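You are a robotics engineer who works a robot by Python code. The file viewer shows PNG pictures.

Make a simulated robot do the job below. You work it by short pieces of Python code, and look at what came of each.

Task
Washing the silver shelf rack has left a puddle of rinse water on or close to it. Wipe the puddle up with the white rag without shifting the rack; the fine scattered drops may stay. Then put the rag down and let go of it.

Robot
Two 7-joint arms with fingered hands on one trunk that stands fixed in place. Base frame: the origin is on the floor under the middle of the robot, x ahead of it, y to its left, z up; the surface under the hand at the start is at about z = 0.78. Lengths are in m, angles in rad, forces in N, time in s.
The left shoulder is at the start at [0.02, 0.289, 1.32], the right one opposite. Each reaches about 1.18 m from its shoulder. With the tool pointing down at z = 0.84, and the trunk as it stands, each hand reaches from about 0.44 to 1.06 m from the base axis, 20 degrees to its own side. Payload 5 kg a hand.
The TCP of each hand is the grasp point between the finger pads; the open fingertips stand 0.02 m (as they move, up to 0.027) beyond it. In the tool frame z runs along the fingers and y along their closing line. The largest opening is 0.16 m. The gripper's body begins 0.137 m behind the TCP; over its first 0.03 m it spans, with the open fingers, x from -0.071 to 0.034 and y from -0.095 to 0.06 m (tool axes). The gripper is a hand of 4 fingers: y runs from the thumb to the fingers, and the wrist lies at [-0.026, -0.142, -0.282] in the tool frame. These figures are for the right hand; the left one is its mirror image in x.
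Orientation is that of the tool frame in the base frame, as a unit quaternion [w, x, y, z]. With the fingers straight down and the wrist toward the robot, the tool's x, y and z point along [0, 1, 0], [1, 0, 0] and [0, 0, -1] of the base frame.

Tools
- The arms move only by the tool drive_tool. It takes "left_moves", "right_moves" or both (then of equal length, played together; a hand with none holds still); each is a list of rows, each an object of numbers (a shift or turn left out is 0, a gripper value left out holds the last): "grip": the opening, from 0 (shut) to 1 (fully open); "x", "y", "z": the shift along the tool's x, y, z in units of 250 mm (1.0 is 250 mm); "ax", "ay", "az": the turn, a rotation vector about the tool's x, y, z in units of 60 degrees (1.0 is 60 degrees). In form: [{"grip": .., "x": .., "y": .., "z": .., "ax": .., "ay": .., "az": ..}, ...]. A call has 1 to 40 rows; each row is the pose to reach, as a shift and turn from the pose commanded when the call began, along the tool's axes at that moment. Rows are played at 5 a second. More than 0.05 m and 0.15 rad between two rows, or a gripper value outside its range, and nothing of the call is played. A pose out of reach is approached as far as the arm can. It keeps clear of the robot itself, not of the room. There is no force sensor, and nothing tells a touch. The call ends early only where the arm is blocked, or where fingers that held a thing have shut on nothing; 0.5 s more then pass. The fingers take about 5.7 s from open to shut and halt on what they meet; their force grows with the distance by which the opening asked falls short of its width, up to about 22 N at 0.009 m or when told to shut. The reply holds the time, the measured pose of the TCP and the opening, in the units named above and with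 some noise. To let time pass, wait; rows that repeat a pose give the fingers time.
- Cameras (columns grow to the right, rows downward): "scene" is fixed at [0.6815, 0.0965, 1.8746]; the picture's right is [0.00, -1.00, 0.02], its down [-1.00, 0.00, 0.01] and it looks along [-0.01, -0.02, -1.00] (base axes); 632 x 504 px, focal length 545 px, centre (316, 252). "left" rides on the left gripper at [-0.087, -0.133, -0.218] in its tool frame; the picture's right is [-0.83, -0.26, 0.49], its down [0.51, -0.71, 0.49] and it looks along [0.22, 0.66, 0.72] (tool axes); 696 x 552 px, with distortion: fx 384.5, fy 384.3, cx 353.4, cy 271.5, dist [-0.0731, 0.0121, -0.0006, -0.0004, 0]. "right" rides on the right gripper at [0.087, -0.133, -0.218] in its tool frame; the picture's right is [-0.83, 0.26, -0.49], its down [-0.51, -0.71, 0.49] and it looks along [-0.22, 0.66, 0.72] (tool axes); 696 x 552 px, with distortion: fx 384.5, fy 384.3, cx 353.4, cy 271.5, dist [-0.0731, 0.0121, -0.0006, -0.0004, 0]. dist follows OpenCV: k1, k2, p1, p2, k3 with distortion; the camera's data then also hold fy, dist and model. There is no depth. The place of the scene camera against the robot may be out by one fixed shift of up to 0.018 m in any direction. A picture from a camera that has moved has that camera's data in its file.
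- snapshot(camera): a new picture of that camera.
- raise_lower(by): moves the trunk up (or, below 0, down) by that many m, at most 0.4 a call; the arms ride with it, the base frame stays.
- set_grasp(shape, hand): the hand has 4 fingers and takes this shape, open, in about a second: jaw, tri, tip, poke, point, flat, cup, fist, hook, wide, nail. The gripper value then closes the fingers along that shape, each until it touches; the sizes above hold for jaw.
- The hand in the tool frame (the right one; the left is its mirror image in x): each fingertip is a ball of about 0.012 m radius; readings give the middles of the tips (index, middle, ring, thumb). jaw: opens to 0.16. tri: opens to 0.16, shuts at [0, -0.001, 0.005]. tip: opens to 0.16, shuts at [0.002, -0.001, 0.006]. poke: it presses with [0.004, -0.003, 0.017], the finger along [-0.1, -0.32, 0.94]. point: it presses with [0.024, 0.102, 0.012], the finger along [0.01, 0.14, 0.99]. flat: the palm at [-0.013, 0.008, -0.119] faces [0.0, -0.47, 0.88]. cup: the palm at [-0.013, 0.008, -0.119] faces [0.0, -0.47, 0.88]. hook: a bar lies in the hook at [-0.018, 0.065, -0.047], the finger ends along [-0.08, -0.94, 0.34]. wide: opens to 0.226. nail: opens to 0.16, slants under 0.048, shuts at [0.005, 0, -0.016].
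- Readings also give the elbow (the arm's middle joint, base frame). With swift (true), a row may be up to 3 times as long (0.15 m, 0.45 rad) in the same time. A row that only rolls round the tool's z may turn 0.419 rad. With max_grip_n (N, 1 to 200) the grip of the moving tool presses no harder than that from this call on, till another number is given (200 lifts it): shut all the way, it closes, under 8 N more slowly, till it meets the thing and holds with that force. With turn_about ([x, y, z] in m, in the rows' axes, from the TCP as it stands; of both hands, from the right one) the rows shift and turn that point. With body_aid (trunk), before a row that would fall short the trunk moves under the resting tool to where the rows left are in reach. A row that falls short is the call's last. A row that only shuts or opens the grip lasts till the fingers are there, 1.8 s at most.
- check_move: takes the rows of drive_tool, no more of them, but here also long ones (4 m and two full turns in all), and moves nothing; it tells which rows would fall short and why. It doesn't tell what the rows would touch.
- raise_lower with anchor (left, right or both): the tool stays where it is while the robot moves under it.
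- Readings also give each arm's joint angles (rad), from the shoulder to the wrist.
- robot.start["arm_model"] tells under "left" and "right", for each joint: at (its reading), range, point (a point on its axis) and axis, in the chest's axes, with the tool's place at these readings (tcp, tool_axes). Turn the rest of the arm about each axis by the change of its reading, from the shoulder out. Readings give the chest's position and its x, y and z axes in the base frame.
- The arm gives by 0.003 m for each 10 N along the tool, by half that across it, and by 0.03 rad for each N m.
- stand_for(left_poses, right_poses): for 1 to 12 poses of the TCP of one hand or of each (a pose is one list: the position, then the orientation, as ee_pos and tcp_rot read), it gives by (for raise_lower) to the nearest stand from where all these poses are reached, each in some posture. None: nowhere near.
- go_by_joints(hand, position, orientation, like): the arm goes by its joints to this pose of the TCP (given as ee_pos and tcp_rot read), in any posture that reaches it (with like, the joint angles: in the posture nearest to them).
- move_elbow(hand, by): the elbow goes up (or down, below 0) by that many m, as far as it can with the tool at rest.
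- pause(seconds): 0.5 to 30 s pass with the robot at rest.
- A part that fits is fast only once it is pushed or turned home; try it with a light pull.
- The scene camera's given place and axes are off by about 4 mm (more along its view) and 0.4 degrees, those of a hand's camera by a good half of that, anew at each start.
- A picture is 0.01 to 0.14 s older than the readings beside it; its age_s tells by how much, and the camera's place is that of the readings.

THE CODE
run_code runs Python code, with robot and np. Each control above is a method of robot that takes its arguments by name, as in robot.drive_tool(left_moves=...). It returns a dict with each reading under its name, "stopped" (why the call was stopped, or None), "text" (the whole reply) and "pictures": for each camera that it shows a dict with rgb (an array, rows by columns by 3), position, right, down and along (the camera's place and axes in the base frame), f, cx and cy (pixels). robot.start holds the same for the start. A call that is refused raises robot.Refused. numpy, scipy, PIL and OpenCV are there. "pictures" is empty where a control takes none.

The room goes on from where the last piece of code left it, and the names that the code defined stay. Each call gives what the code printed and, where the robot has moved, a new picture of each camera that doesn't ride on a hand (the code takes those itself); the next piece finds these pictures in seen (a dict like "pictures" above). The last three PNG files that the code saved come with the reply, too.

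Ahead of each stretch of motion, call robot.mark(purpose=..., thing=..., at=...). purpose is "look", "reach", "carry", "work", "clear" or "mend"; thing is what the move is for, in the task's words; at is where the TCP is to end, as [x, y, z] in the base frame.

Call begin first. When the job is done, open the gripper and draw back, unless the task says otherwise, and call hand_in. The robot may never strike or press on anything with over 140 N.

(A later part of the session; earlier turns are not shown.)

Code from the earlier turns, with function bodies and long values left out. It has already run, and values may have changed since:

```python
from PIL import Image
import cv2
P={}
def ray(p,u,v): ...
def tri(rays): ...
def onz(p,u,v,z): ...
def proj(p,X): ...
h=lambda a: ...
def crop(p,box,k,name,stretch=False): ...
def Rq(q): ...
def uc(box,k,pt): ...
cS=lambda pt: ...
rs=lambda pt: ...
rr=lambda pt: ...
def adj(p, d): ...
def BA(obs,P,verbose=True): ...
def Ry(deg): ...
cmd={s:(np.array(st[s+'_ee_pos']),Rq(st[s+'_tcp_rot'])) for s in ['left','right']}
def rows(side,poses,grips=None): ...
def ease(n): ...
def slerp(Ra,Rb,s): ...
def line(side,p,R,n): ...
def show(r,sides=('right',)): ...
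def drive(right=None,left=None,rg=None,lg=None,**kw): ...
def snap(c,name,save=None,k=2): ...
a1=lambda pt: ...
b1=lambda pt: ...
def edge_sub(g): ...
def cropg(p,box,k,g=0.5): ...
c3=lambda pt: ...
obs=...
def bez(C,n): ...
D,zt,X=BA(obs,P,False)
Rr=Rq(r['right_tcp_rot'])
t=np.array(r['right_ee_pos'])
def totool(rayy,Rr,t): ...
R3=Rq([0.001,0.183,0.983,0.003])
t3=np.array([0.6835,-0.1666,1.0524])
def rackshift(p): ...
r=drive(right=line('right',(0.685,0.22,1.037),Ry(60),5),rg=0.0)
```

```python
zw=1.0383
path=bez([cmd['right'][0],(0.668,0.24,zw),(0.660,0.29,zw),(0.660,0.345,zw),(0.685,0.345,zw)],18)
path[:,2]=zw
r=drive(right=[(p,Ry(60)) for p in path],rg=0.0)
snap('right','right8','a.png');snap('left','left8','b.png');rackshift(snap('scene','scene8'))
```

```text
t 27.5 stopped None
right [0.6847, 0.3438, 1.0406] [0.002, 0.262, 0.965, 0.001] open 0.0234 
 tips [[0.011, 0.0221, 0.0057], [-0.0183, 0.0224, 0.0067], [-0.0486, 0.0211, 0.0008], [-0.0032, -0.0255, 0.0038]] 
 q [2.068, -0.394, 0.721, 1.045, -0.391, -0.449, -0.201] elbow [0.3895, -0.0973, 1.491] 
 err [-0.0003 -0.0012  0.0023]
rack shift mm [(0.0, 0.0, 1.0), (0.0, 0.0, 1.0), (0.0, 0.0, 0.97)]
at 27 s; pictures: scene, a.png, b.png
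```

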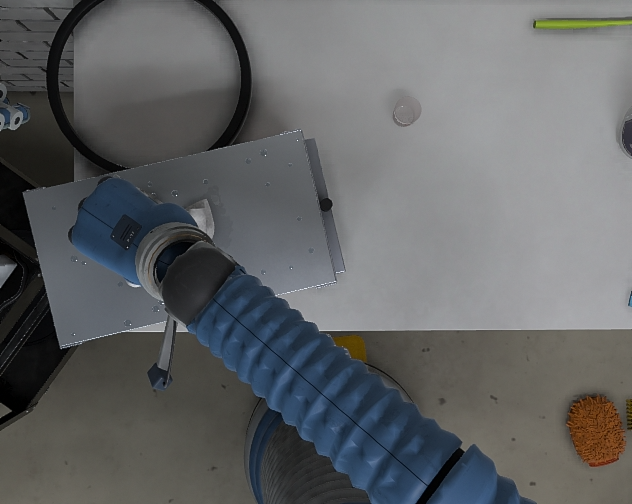

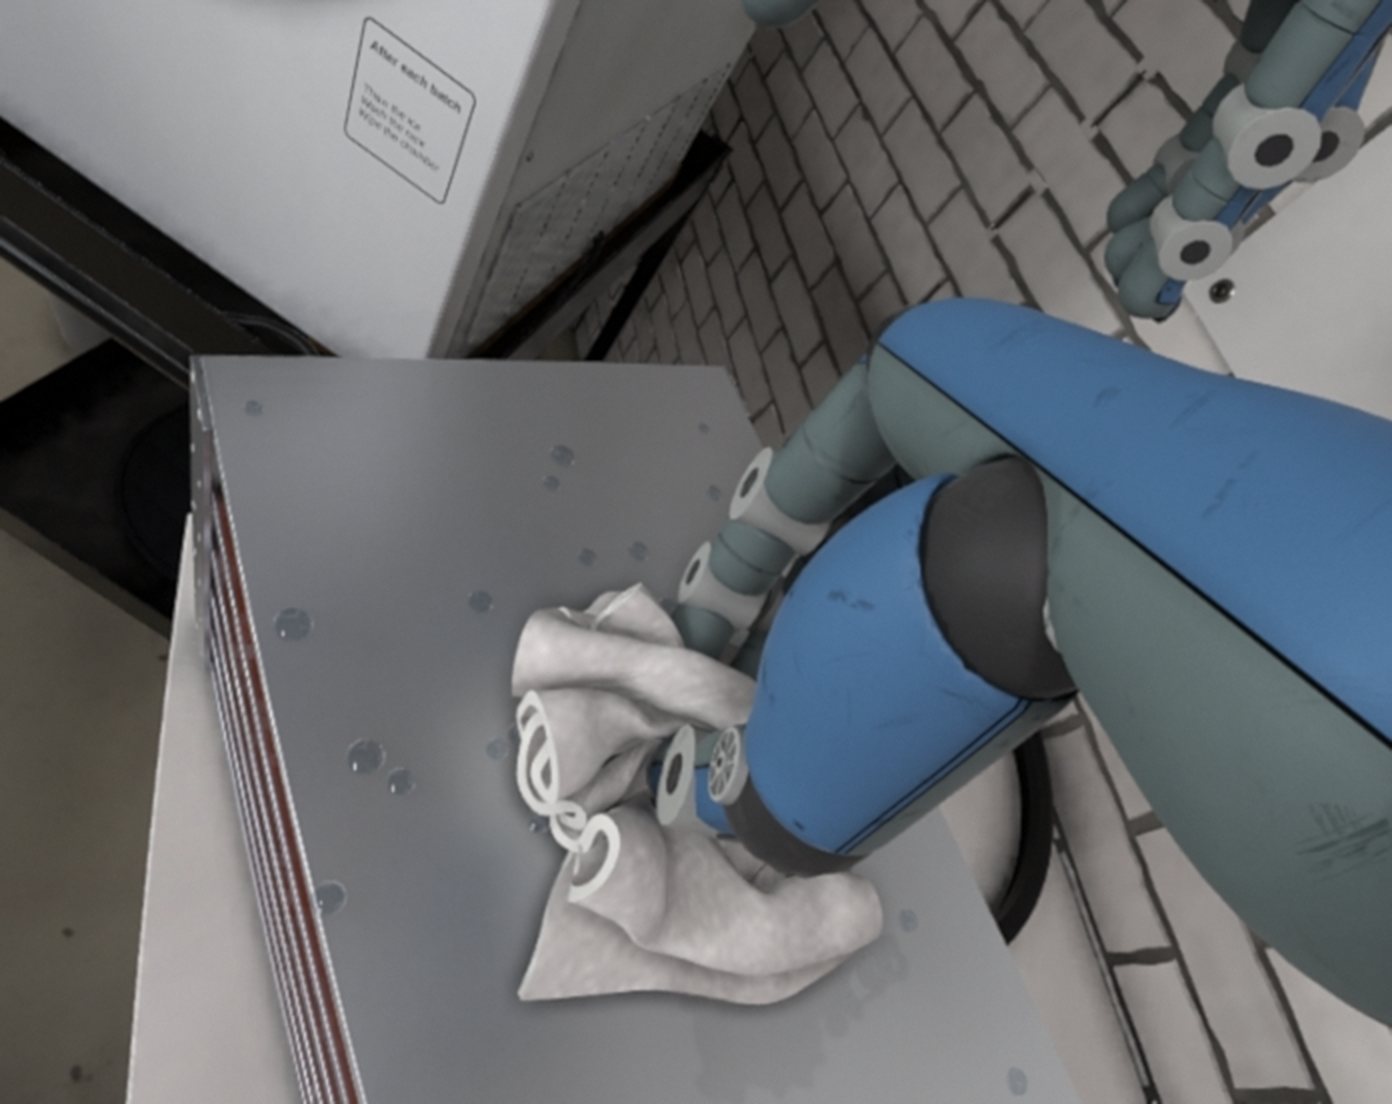

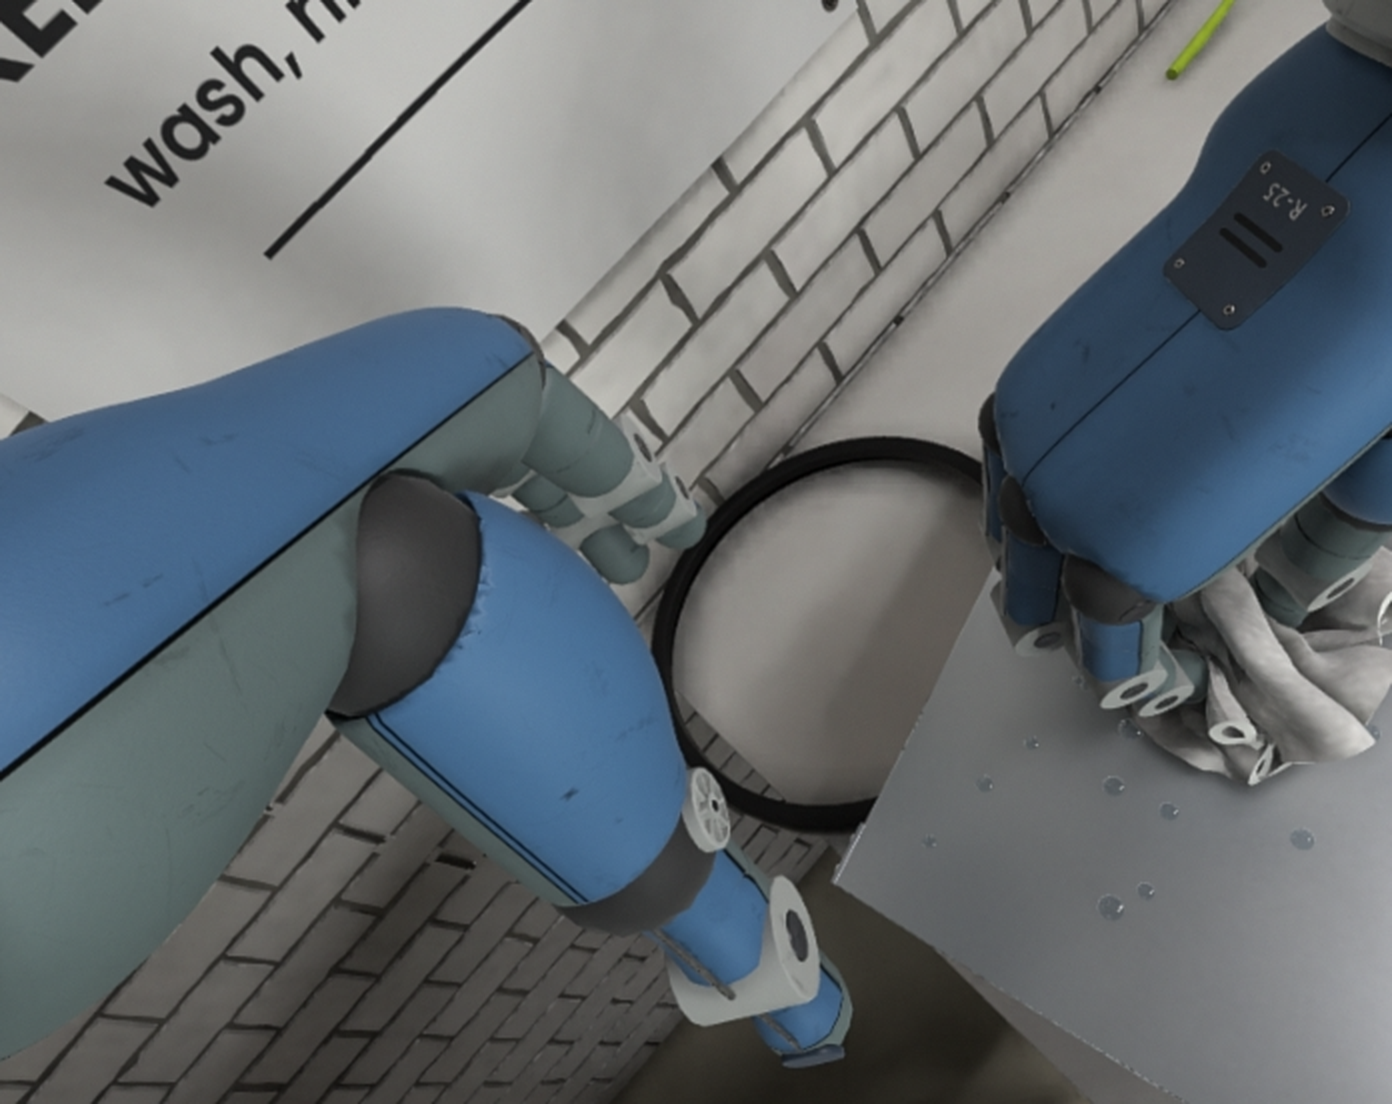

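```python
def ortho(name,x0=0.56,x1=0.83,y0=0.10,y1=0.46,res=0.0005,gain=5,grid=True):
    p=P[name];q=adj(p,D[0 if name.startswith('scene') else 1 if name.startswith('left') else 2])
    xs=np.arange(x1,x0,-res);ys=np.arange(y1,y0,-res)
    XX,YY=np.meshgrid(xs,ys,indexing='ij')
    uv=proj(q,np.stack([XX.ravel(),YY.ravel(),np.full(XX.size,zt)],1)).reshape(*XX.shape,2).astype(np.float32)
    im=cv2.remap(p['rgb'],uv[...,0],uv[...,1],cv2.INTER_CUBIC).astype(float)
    m=np.median(im[(im.sum(2)>150)&(np.abs(im[...,2]-im[...,0]-8)<12)],axis=0)
    im=np.clip((im-m)*gain+128,0,255).astype(np.uint8).copy()
    if grid:
        for x in np.arange(0.6,x1,0.05): cv2.putText(im,f'-{x:.2f}',(0,int((x1-x)/res)+4),0,.4,(255,0,0))
        for y in np.arange(0.15,y1,0.05): cv2.putText(im,f'|{y:.2f}',(int((y1-y)/res)-2,10),0,.4,(255,0,0))
    return im
Image.fromarray(np.vstack([np.hstack([ortho('scene3'),ortho('scene8')]),np.hstack([ortho('right5',gain=4),ortho('right8',gain=3)])])).save('a.png')
```

```text
at 27 s; pictures: a.png
```

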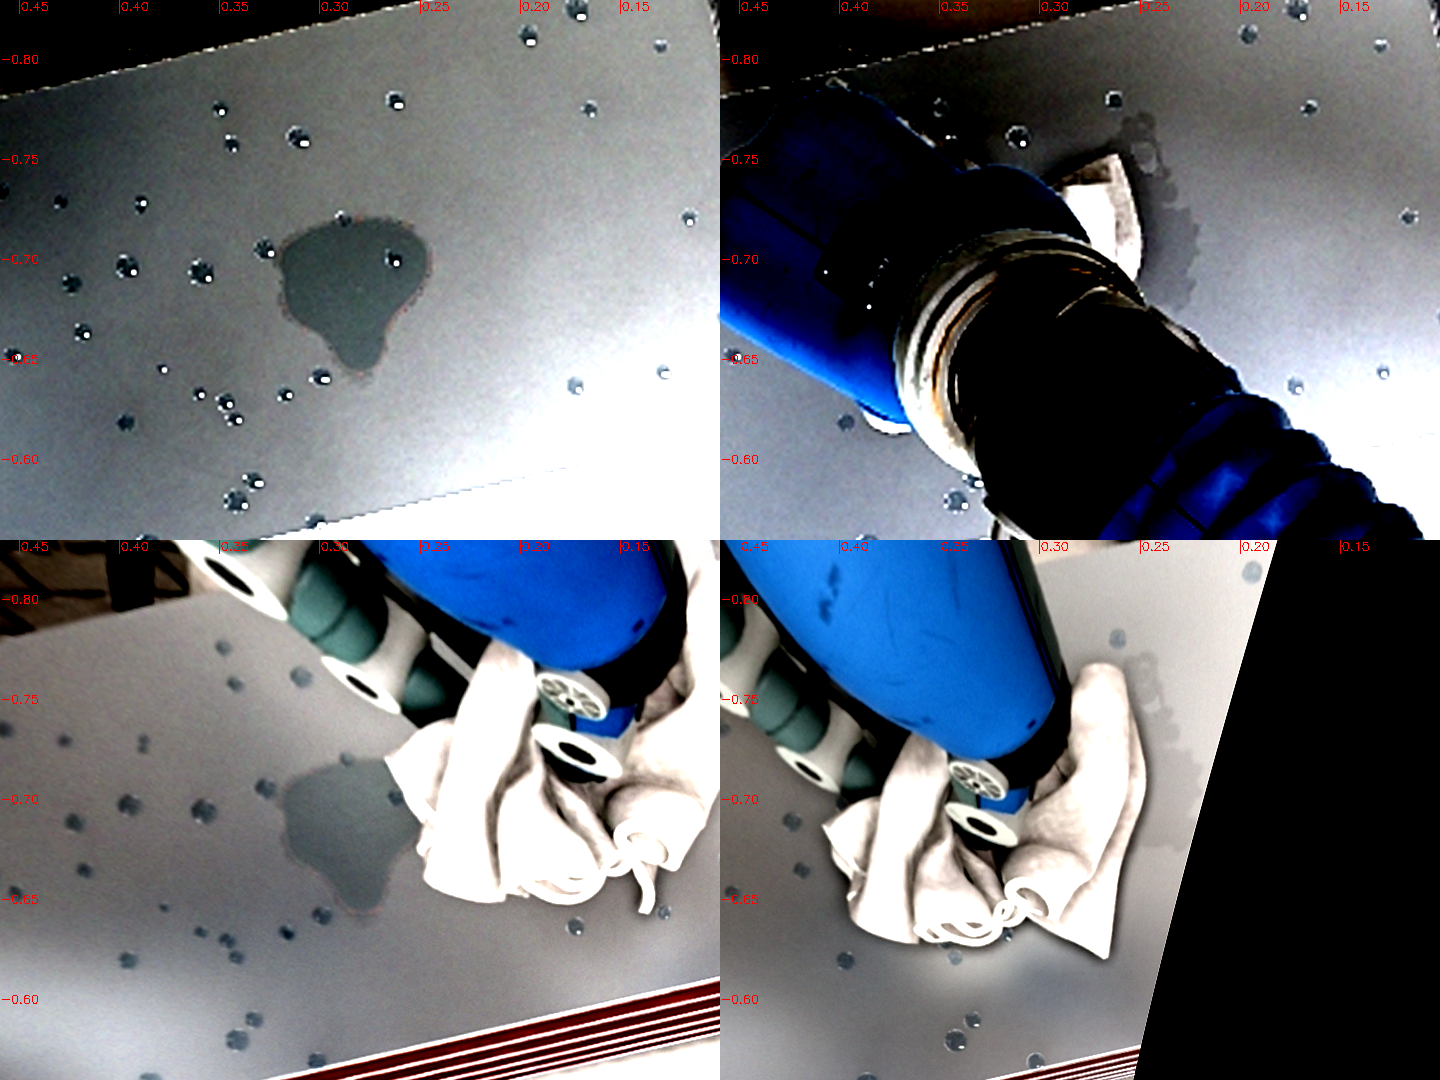

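```python
robot.mark(purpose='work',thing='puddle',at=[0.70,0.185,zw])
path=bez([cmd['right'][0],(0.712,0.342,zw),(0.712,0.29,zw),(0.712,0.23,zw),(0.70,0.185,zw)],20)
r=drive(right=[(p,Ry(60)) for p in path],rg=0.0)
snap('right','right9','a.png');snap('left','left9');rackshift(snap('scene','scene9'))
Image.fromarray(np.vstack([np.hstack([ortho('scene3'),ortho('scene9')]),np.hstack([ortho('left9',gain=4),ortho('right9',gain=4)])])).save('b.png')
```

```text
t 31.7 stopped None
right [0.7012, 0.1842, 1.0406] [0.002, 0.261, 0.965, 0.002] open 0.0234 
 tips [[0.011, 0.0221, 0.0057], [-0.0183, 0.0224, 0.0067], [-0.0486, 0.0211, 0.0008], [-0.0032, -0.0255, 0.0038]] 
 q [2.149, -0.093, 0.703, 1.4, -0.424, -0.319, -0.33] elbow [0.4052, -0.2267, 1.5395] 
 err [ 0.0012 -0.0008  0.0023]
rack shift mm [(0.0, 0.0, 1.0), (0.0, 0.0, 1.0), (0.0, 0.3, 0.77)]
at 32 s; pictures: scene, a.png, b.png
```

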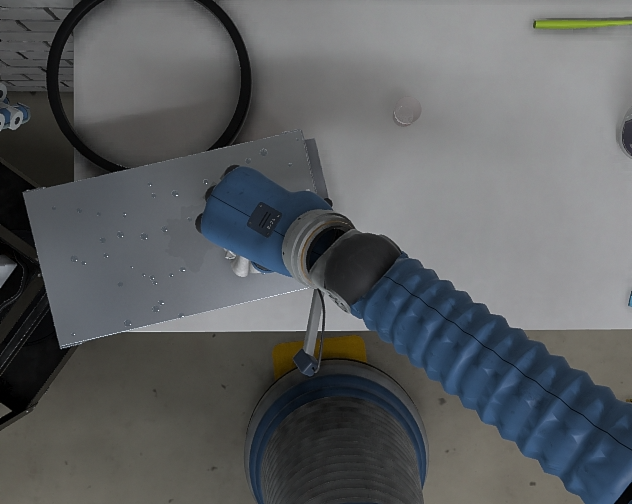

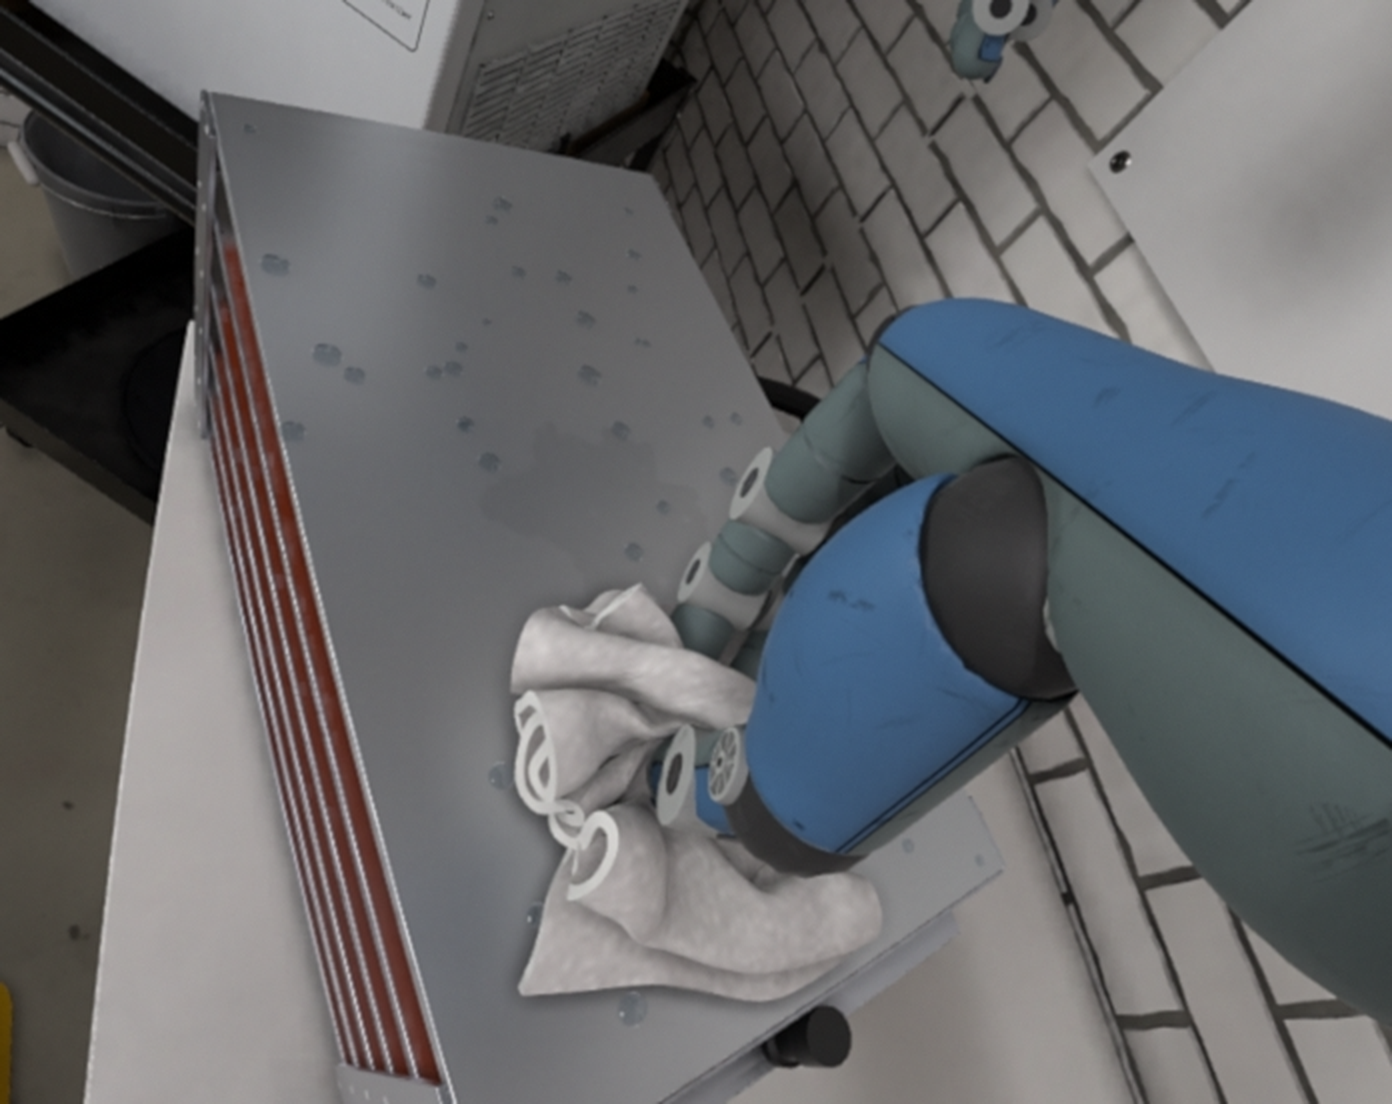

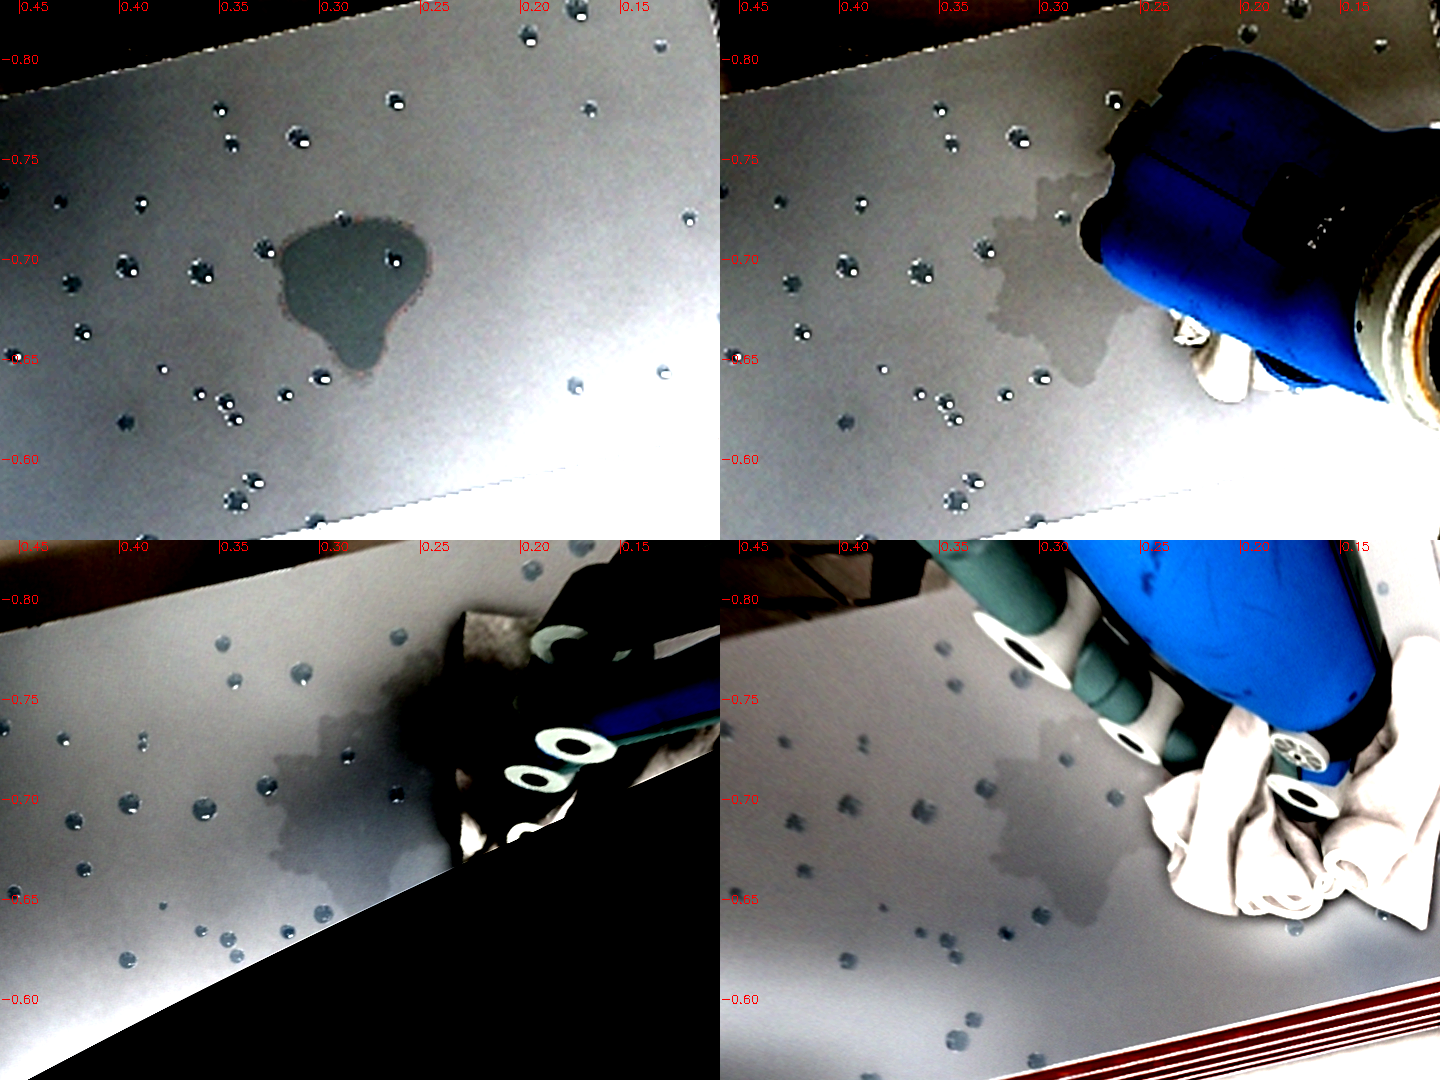

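```python
def samp(name,x,y,rad=0.004):
    p=P[name];q=adj(p,D[0 if name.startswith('scene') else 1 if name.startswith('left') else 2])
    g=np.array([[x+a,y+b,zt] for a in np.linspace(-rad,rad,7) for b in np.linspace(-rad,rad,7)])
    uv=proj(q,g).astype(np.float32)
    return cv2.remap(p['rgb'].astype(np.float32),uv[None,:,0],uv[None,:,1],cv2.INTER_LINEAR)[0].mean(0)
def prof(name):
    for x in (0.655,0.68,0.73):
        print(name,x,np.round([samp(name,x,y,0.003).mean() for y in np.arange(0.36,0.19,-0.01)],1))
prof('scene3');prof('scene9');prof('scene8')
a=cv2.GaussianBlur(P['scene9']['rgb'].astype(float),(0,0),.7)/cv2.GaussianBlur(P['scene5']['rgb'].astype(float)+.1,(0,0),.7)
Image.fromarray(cv2.resize(np.clip((a[170:300,120:260]-1)*900+128,0,255).astype(np.uint8),None,fx=7,fy=7,interpolation=cv2.INTER_CUBIC)).save('a.png')
crop(P['left9'],(560,200,696,340),7,'b.png',True)
```

```text
scene3 0.655 [ 99.4 100.3 102.1 103.6 105.3 106.2 107.2  97.6  97.6 102.4 113.4 115.1
 116.9 118.1 119.3 121.  123.2]
scene3 0.68 [100.1 100.6 101.4 102.1  98.3  92.7  93.9  94.9  94.9  96.2  98.6 109.5
 112.5 114.2 115.2 116.  118.7]
scene3 0.73 [ 98.8  99.3 100.2 100.8 100.9 102.1 102.6 103.5 104.  104.5 105.1 105.3
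 106.9 107.3 109.2 110.  111.6]
scene9 0.655 [ 99.3  99.9 101.4 102.8 104.3 105.1 105.9 103.3 104.3 105.5 112.  112.8
 109.2 101.4  90.3 132.3 166.3]
scene9 0.68 [ 99.4  99.8 100.7 101.5  97.6  97.7  98.4  99.1 100.   99.9 100.6 102.6
  99.4  92.1  86.3  79.3  73.4]
scene9 0.73 [ 97.2  97.7  99.1  99.5  99.5 100.3  96.6  95.4  96.   62.2  55.4  62.5
  65.8  68.1  68.9  64.8  56.1]
scene8 0.655 [ 89.3  91.1  28.3  27.4  21.6  34.3  28.   28.8  31.4  34.3  35.9  37.1
  37.5  38.1  66.8 107.6 108.8]
scene8 0.68 [ 71.4  79.1  92.8  67.8  23.3   8.9   5.3   6.9  54.4  65.3  75.   74.7
  94.   95.6 101.6 102.1 104.3]
scene8 0.73 [ 46.2  45.5  46.   47.   47.7  53.3  56.2  75.5 136.5 132.6 110.1  74.6
  84.8  93.2  95.1  95.4  95.7]
at 32 s; pictures: a.png, b.png
```

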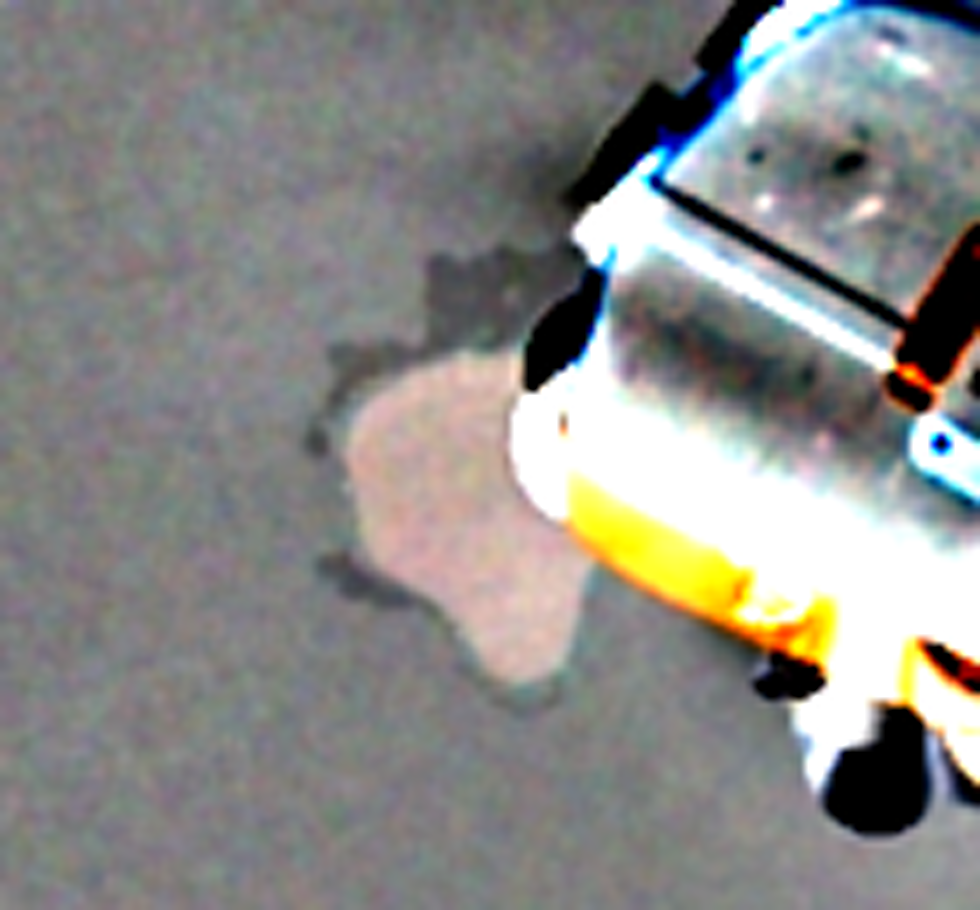

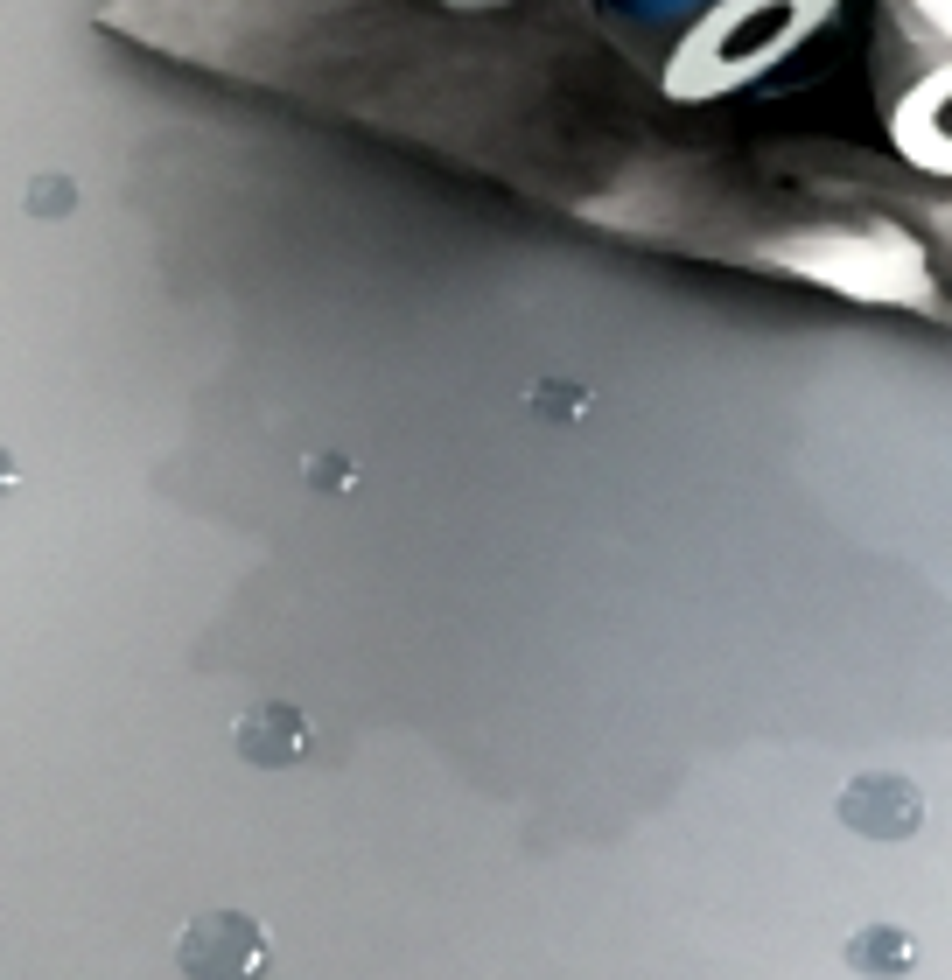

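```python
from scipy.interpolate import CubicSpline
def spl(W,n,ramp=0.12):
    W=np.array(W,float);s=np.r_[0,np.cumsum(np.linalg.norm(np.diff(W,axis=0),axis=1))]
    B=CubicSpline(s,W,bc_type='natural')(np.linspace(0,s[-1],600))
    L_=np.r_[0,np.cumsum(np.linalg.norm(np.diff(B,axis=0),axis=1))]
    t=(np.arange(n)+.5)/n;v=np.minimum(1,np.minimum(t,1-t)/ramp);u=np.cumsum(v)/v.sum()
    print('length',L_[-1])
    return np.array([[np.interp(a*L_[-1],L_,B[:,j]) for j in range(3)] for a in u])
W=[(0.70,0.185),(0.732,0.22),(0.738,0.27),(0.722,0.32),(0.688,0.338),(0.657,0.315),(0.652,0.27),(0.668,0.22),(0.69,0.18)]
path=spl([(x,y,zw) for x,y in W],38)
pp=[(p,Ry(60)) for p in path]
c=robot.check_move(right_moves=rows('right',pp))['text'];print(c)
if c.startswith('every'):
    robot.mark(purpose='work',thing='puddle',at=[0.69,0.18,zw])
    r=drive(right=pp,rg=0.0)
    snap('right','right10','a.png');snap('left','left10');rackshift(snap('scene','scene10'))
    Image.fromarray(np.vstack([np.hstack([ortho('scene9'),ortho('scene10')]),np.hstack([ortho('left10',gain=4),ortho('right10',gain=4)])])).save('b.png')
    prof('scene10')
```

```text
length 0.3765635102197061
every row is in reach
right fingertips at the last pose, as now bent (base frame): [[0.692, 0.204, 1.033], [0.718, 0.19, 1.033], [0.742, 0.174, 1.038], [0.68, 0.157, 1.035]]
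t 39.5 stopped None
right [0.6899, 0.1813, 1.0385] [0.001, 0.261, 0.965, 0.002] open 0.0234 
 tips [[0.011, 0.0221, 0.0057], [-0.0183, 0.0224, 0.0067], [-0.0486, 0.0211, 0.0008], [-0.0032, -0.0255, 0.0038]] 
 q [2.168, -0.087, 0.696, 1.442, -0.419, -0.295, -0.325] elbow [0.4038, -0.2289, 1.5447] 
 err [-0.0001  0.0013  0.0002]
rack shift mm [(0.0, 0.0, 1.0), (0.0, 0.0, 1.0), (0.0, 0.3, 0.78)]
scene10 0.655 [ 99.1  99.5 100.9 102.9 104.5 105.  105.7 105.1 107.  108.3 111.6 113.1
 112.1 100.6 133.9 101.1  92. ]
scene10 0.68 [ 99.4  99.6 100.9 101.1  99.   99.6 100.1 100.5 101.2 101.7  97.2  88.7
  81.9  76.2  68.7  66.1  65.1]
scene10 0.73 [ 97.2  97.7  99.   99.8  99.8 100.5  98.4  97.2  95.4  93.3  80.8  62.5
  67.2  64.1  58.1  63.6  62.5]
at 40 s; pictures: scene, a.png, b.png
```

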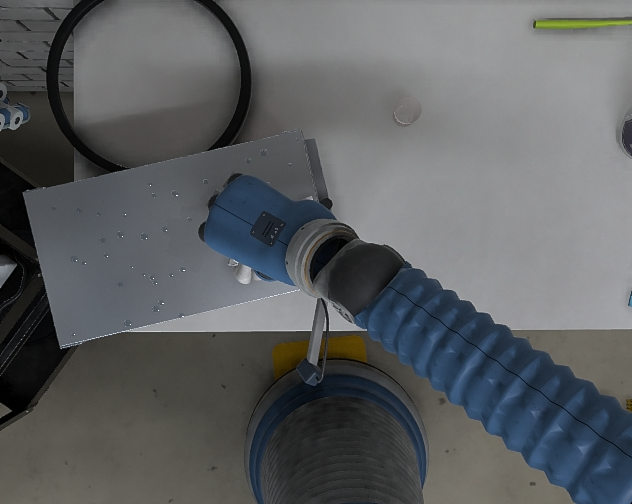

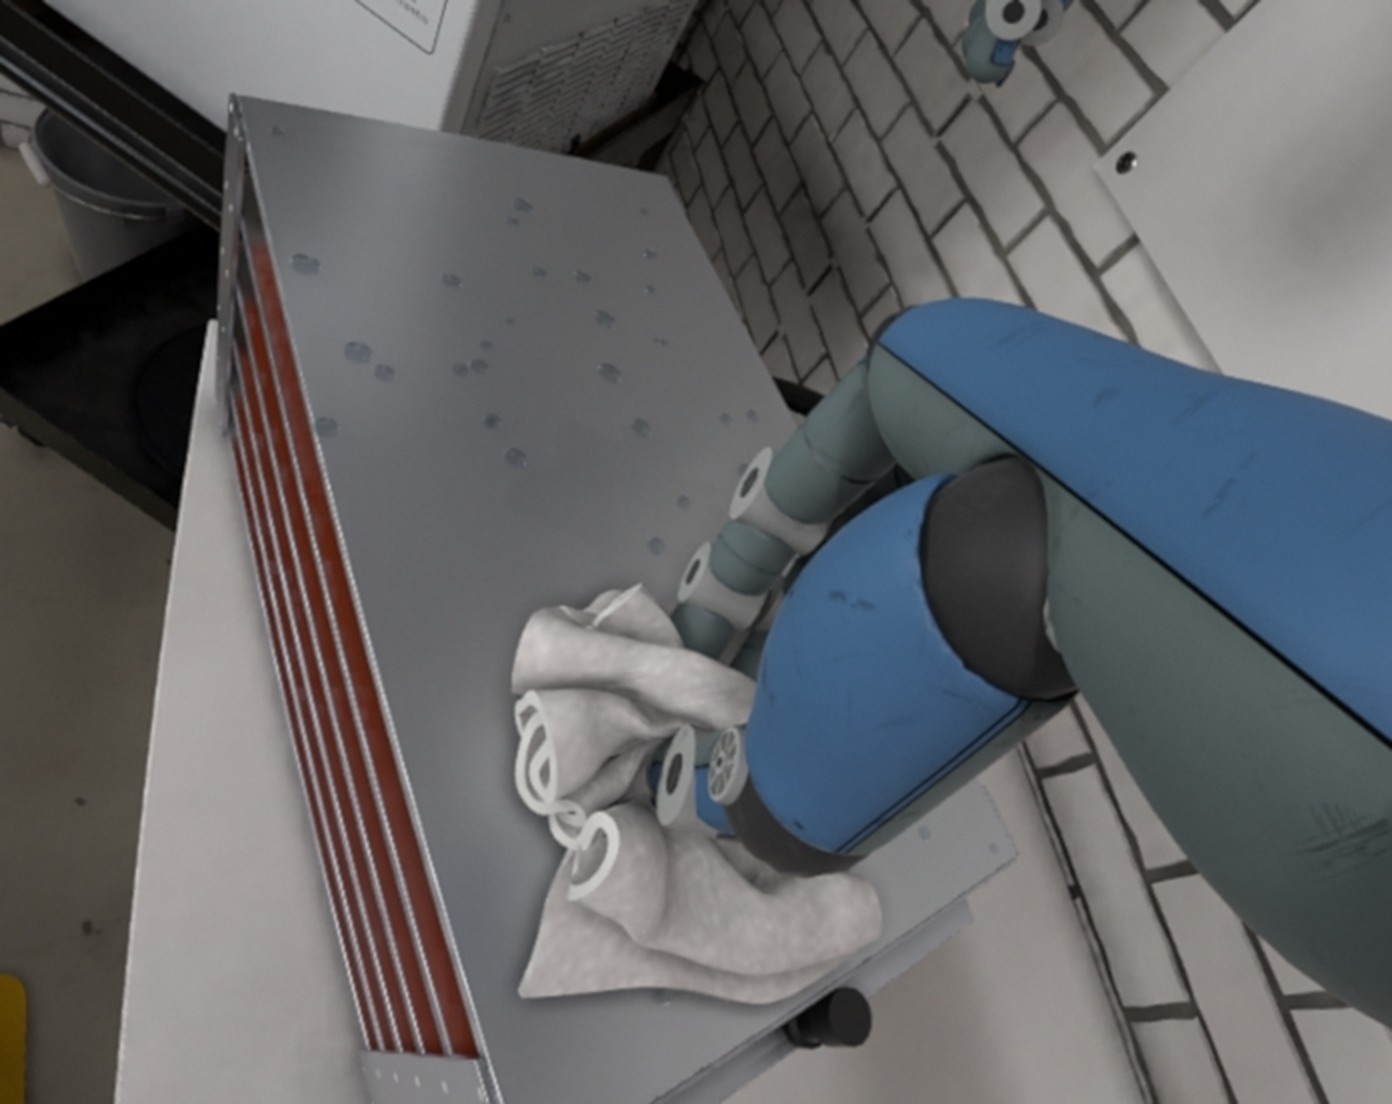

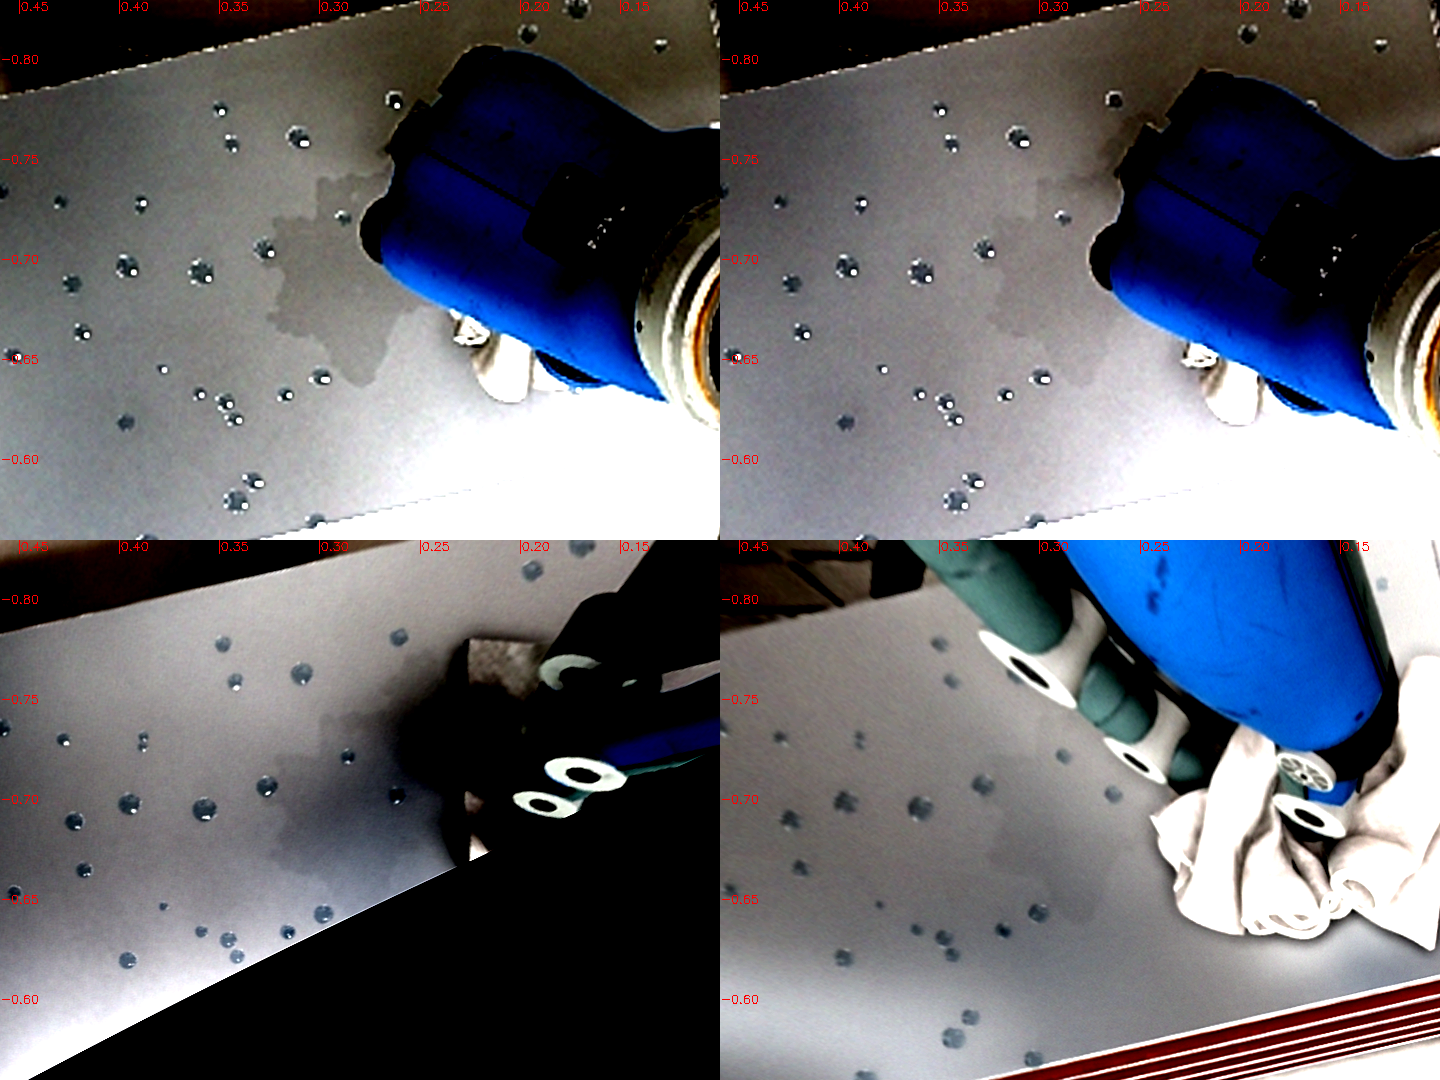

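```python
p0=cmd['right'][0]
W=[p0,(0.69,0.172,1.09),(0.69,0.125,1.15),(0.69,0.03,1.17),(0.689,-0.08,1.135),(0.688,-0.165,1.03),(0.688,-0.191,0.91),(0.688,-0.193,0.816)]
path=spl(W,24,0.25);print(path,np.linalg.norm(np.diff(path,axis=0),axis=1).max())
pp=[(p,Ry(60)) for p in path]
c=robot.check_move(right_moves=rows('right',pp))['text'];print(c)
if c.startswith('every'):
    robot.mark(purpose='carry',thing='white rag',at=[0.688,-0.193,0.816])
    r=drive(right=pp,rg=0.0)
    snap('right','right11','a.png');snap('left','left11');rackshift(snap('scene','scene11'))
    Image.fromarray(np.vstack([np.hstack([ortho('scene3'),ortho('scene11')]),np.hstack([ortho('left4',gain=4),ortho('left11',gain=4)])])).save('b.png')
```

```text
length 0.6999687724291649
[[ 0.69    0.1798  1.0415]
 [ 0.69    0.179   1.0512]
 [ 0.69    0.1772  1.0673]
 [ 0.69    0.1722  1.0894]
 [ 0.69    0.1595  1.1156]
 [ 0.69    0.1358  1.1421]
 [ 0.69    0.1022  1.1612]
 [ 0.6901  0.0643  1.1695]
 [ 0.69    0.0255  1.1697]
 [ 0.6897 -0.0129  1.1637]
 [ 0.6894 -0.0497  1.1514]
 [ 0.689  -0.0837  1.1325]
 [ 0.6886 -0.1134  1.1075]
 [ 0.6883 -0.1383  1.0777]
 [ 0.6881 -0.1583  1.0444]
 [ 0.688  -0.1731  1.0085]
 [ 0.6879 -0.1831  0.9709]
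 [ 0.688  -0.189   0.9325]
 [ 0.688  -0.1918  0.897 ]
 [ 0.688  -0.1928  0.8678]
 [ 0.688  -0.193   0.8452]
 [ 0.688  -0.193   0.829 ]
 [ 0.688  -0.193   0.8192]
 [ 0.688  -0.193   0.816 ]] 0.038873795533278445
every row is in reach
right fingertips at the last pose, as now bent (base frame): [[0.689, -0.168, 0.81], [0.716, -0.182, 0.81], [0.74, -0.199, 0.815], [0.678, -0.216, 0.811]]
t 44.8 stopped None
right [0.6866, -0.1931, 0.8164] [0.001, 0.262, 0.965, 0.001] open 0.0234 
 tips [[0.011, 0.0221, 0.0057], [-0.0183, 0.0224, 0.0067], [-0.0486, 0.0211, 0.0008], [-0.0032, -0.0255, 0.0038]] 
 q [1.805, 0.613, 0.665, 1.606, -0.663, -0.216, -0.855] elbow [0.3911, -0.5316, 1.3789] 
 err [-0.0014 -0.0001  0.0004]
rack shift mm [(0.0, 0.0, 1.0), (0.0, 0.0, 1.0), (0.0, 0.0, 0.99)]
at 45 s; pictures: scene, a.png, b.png
```

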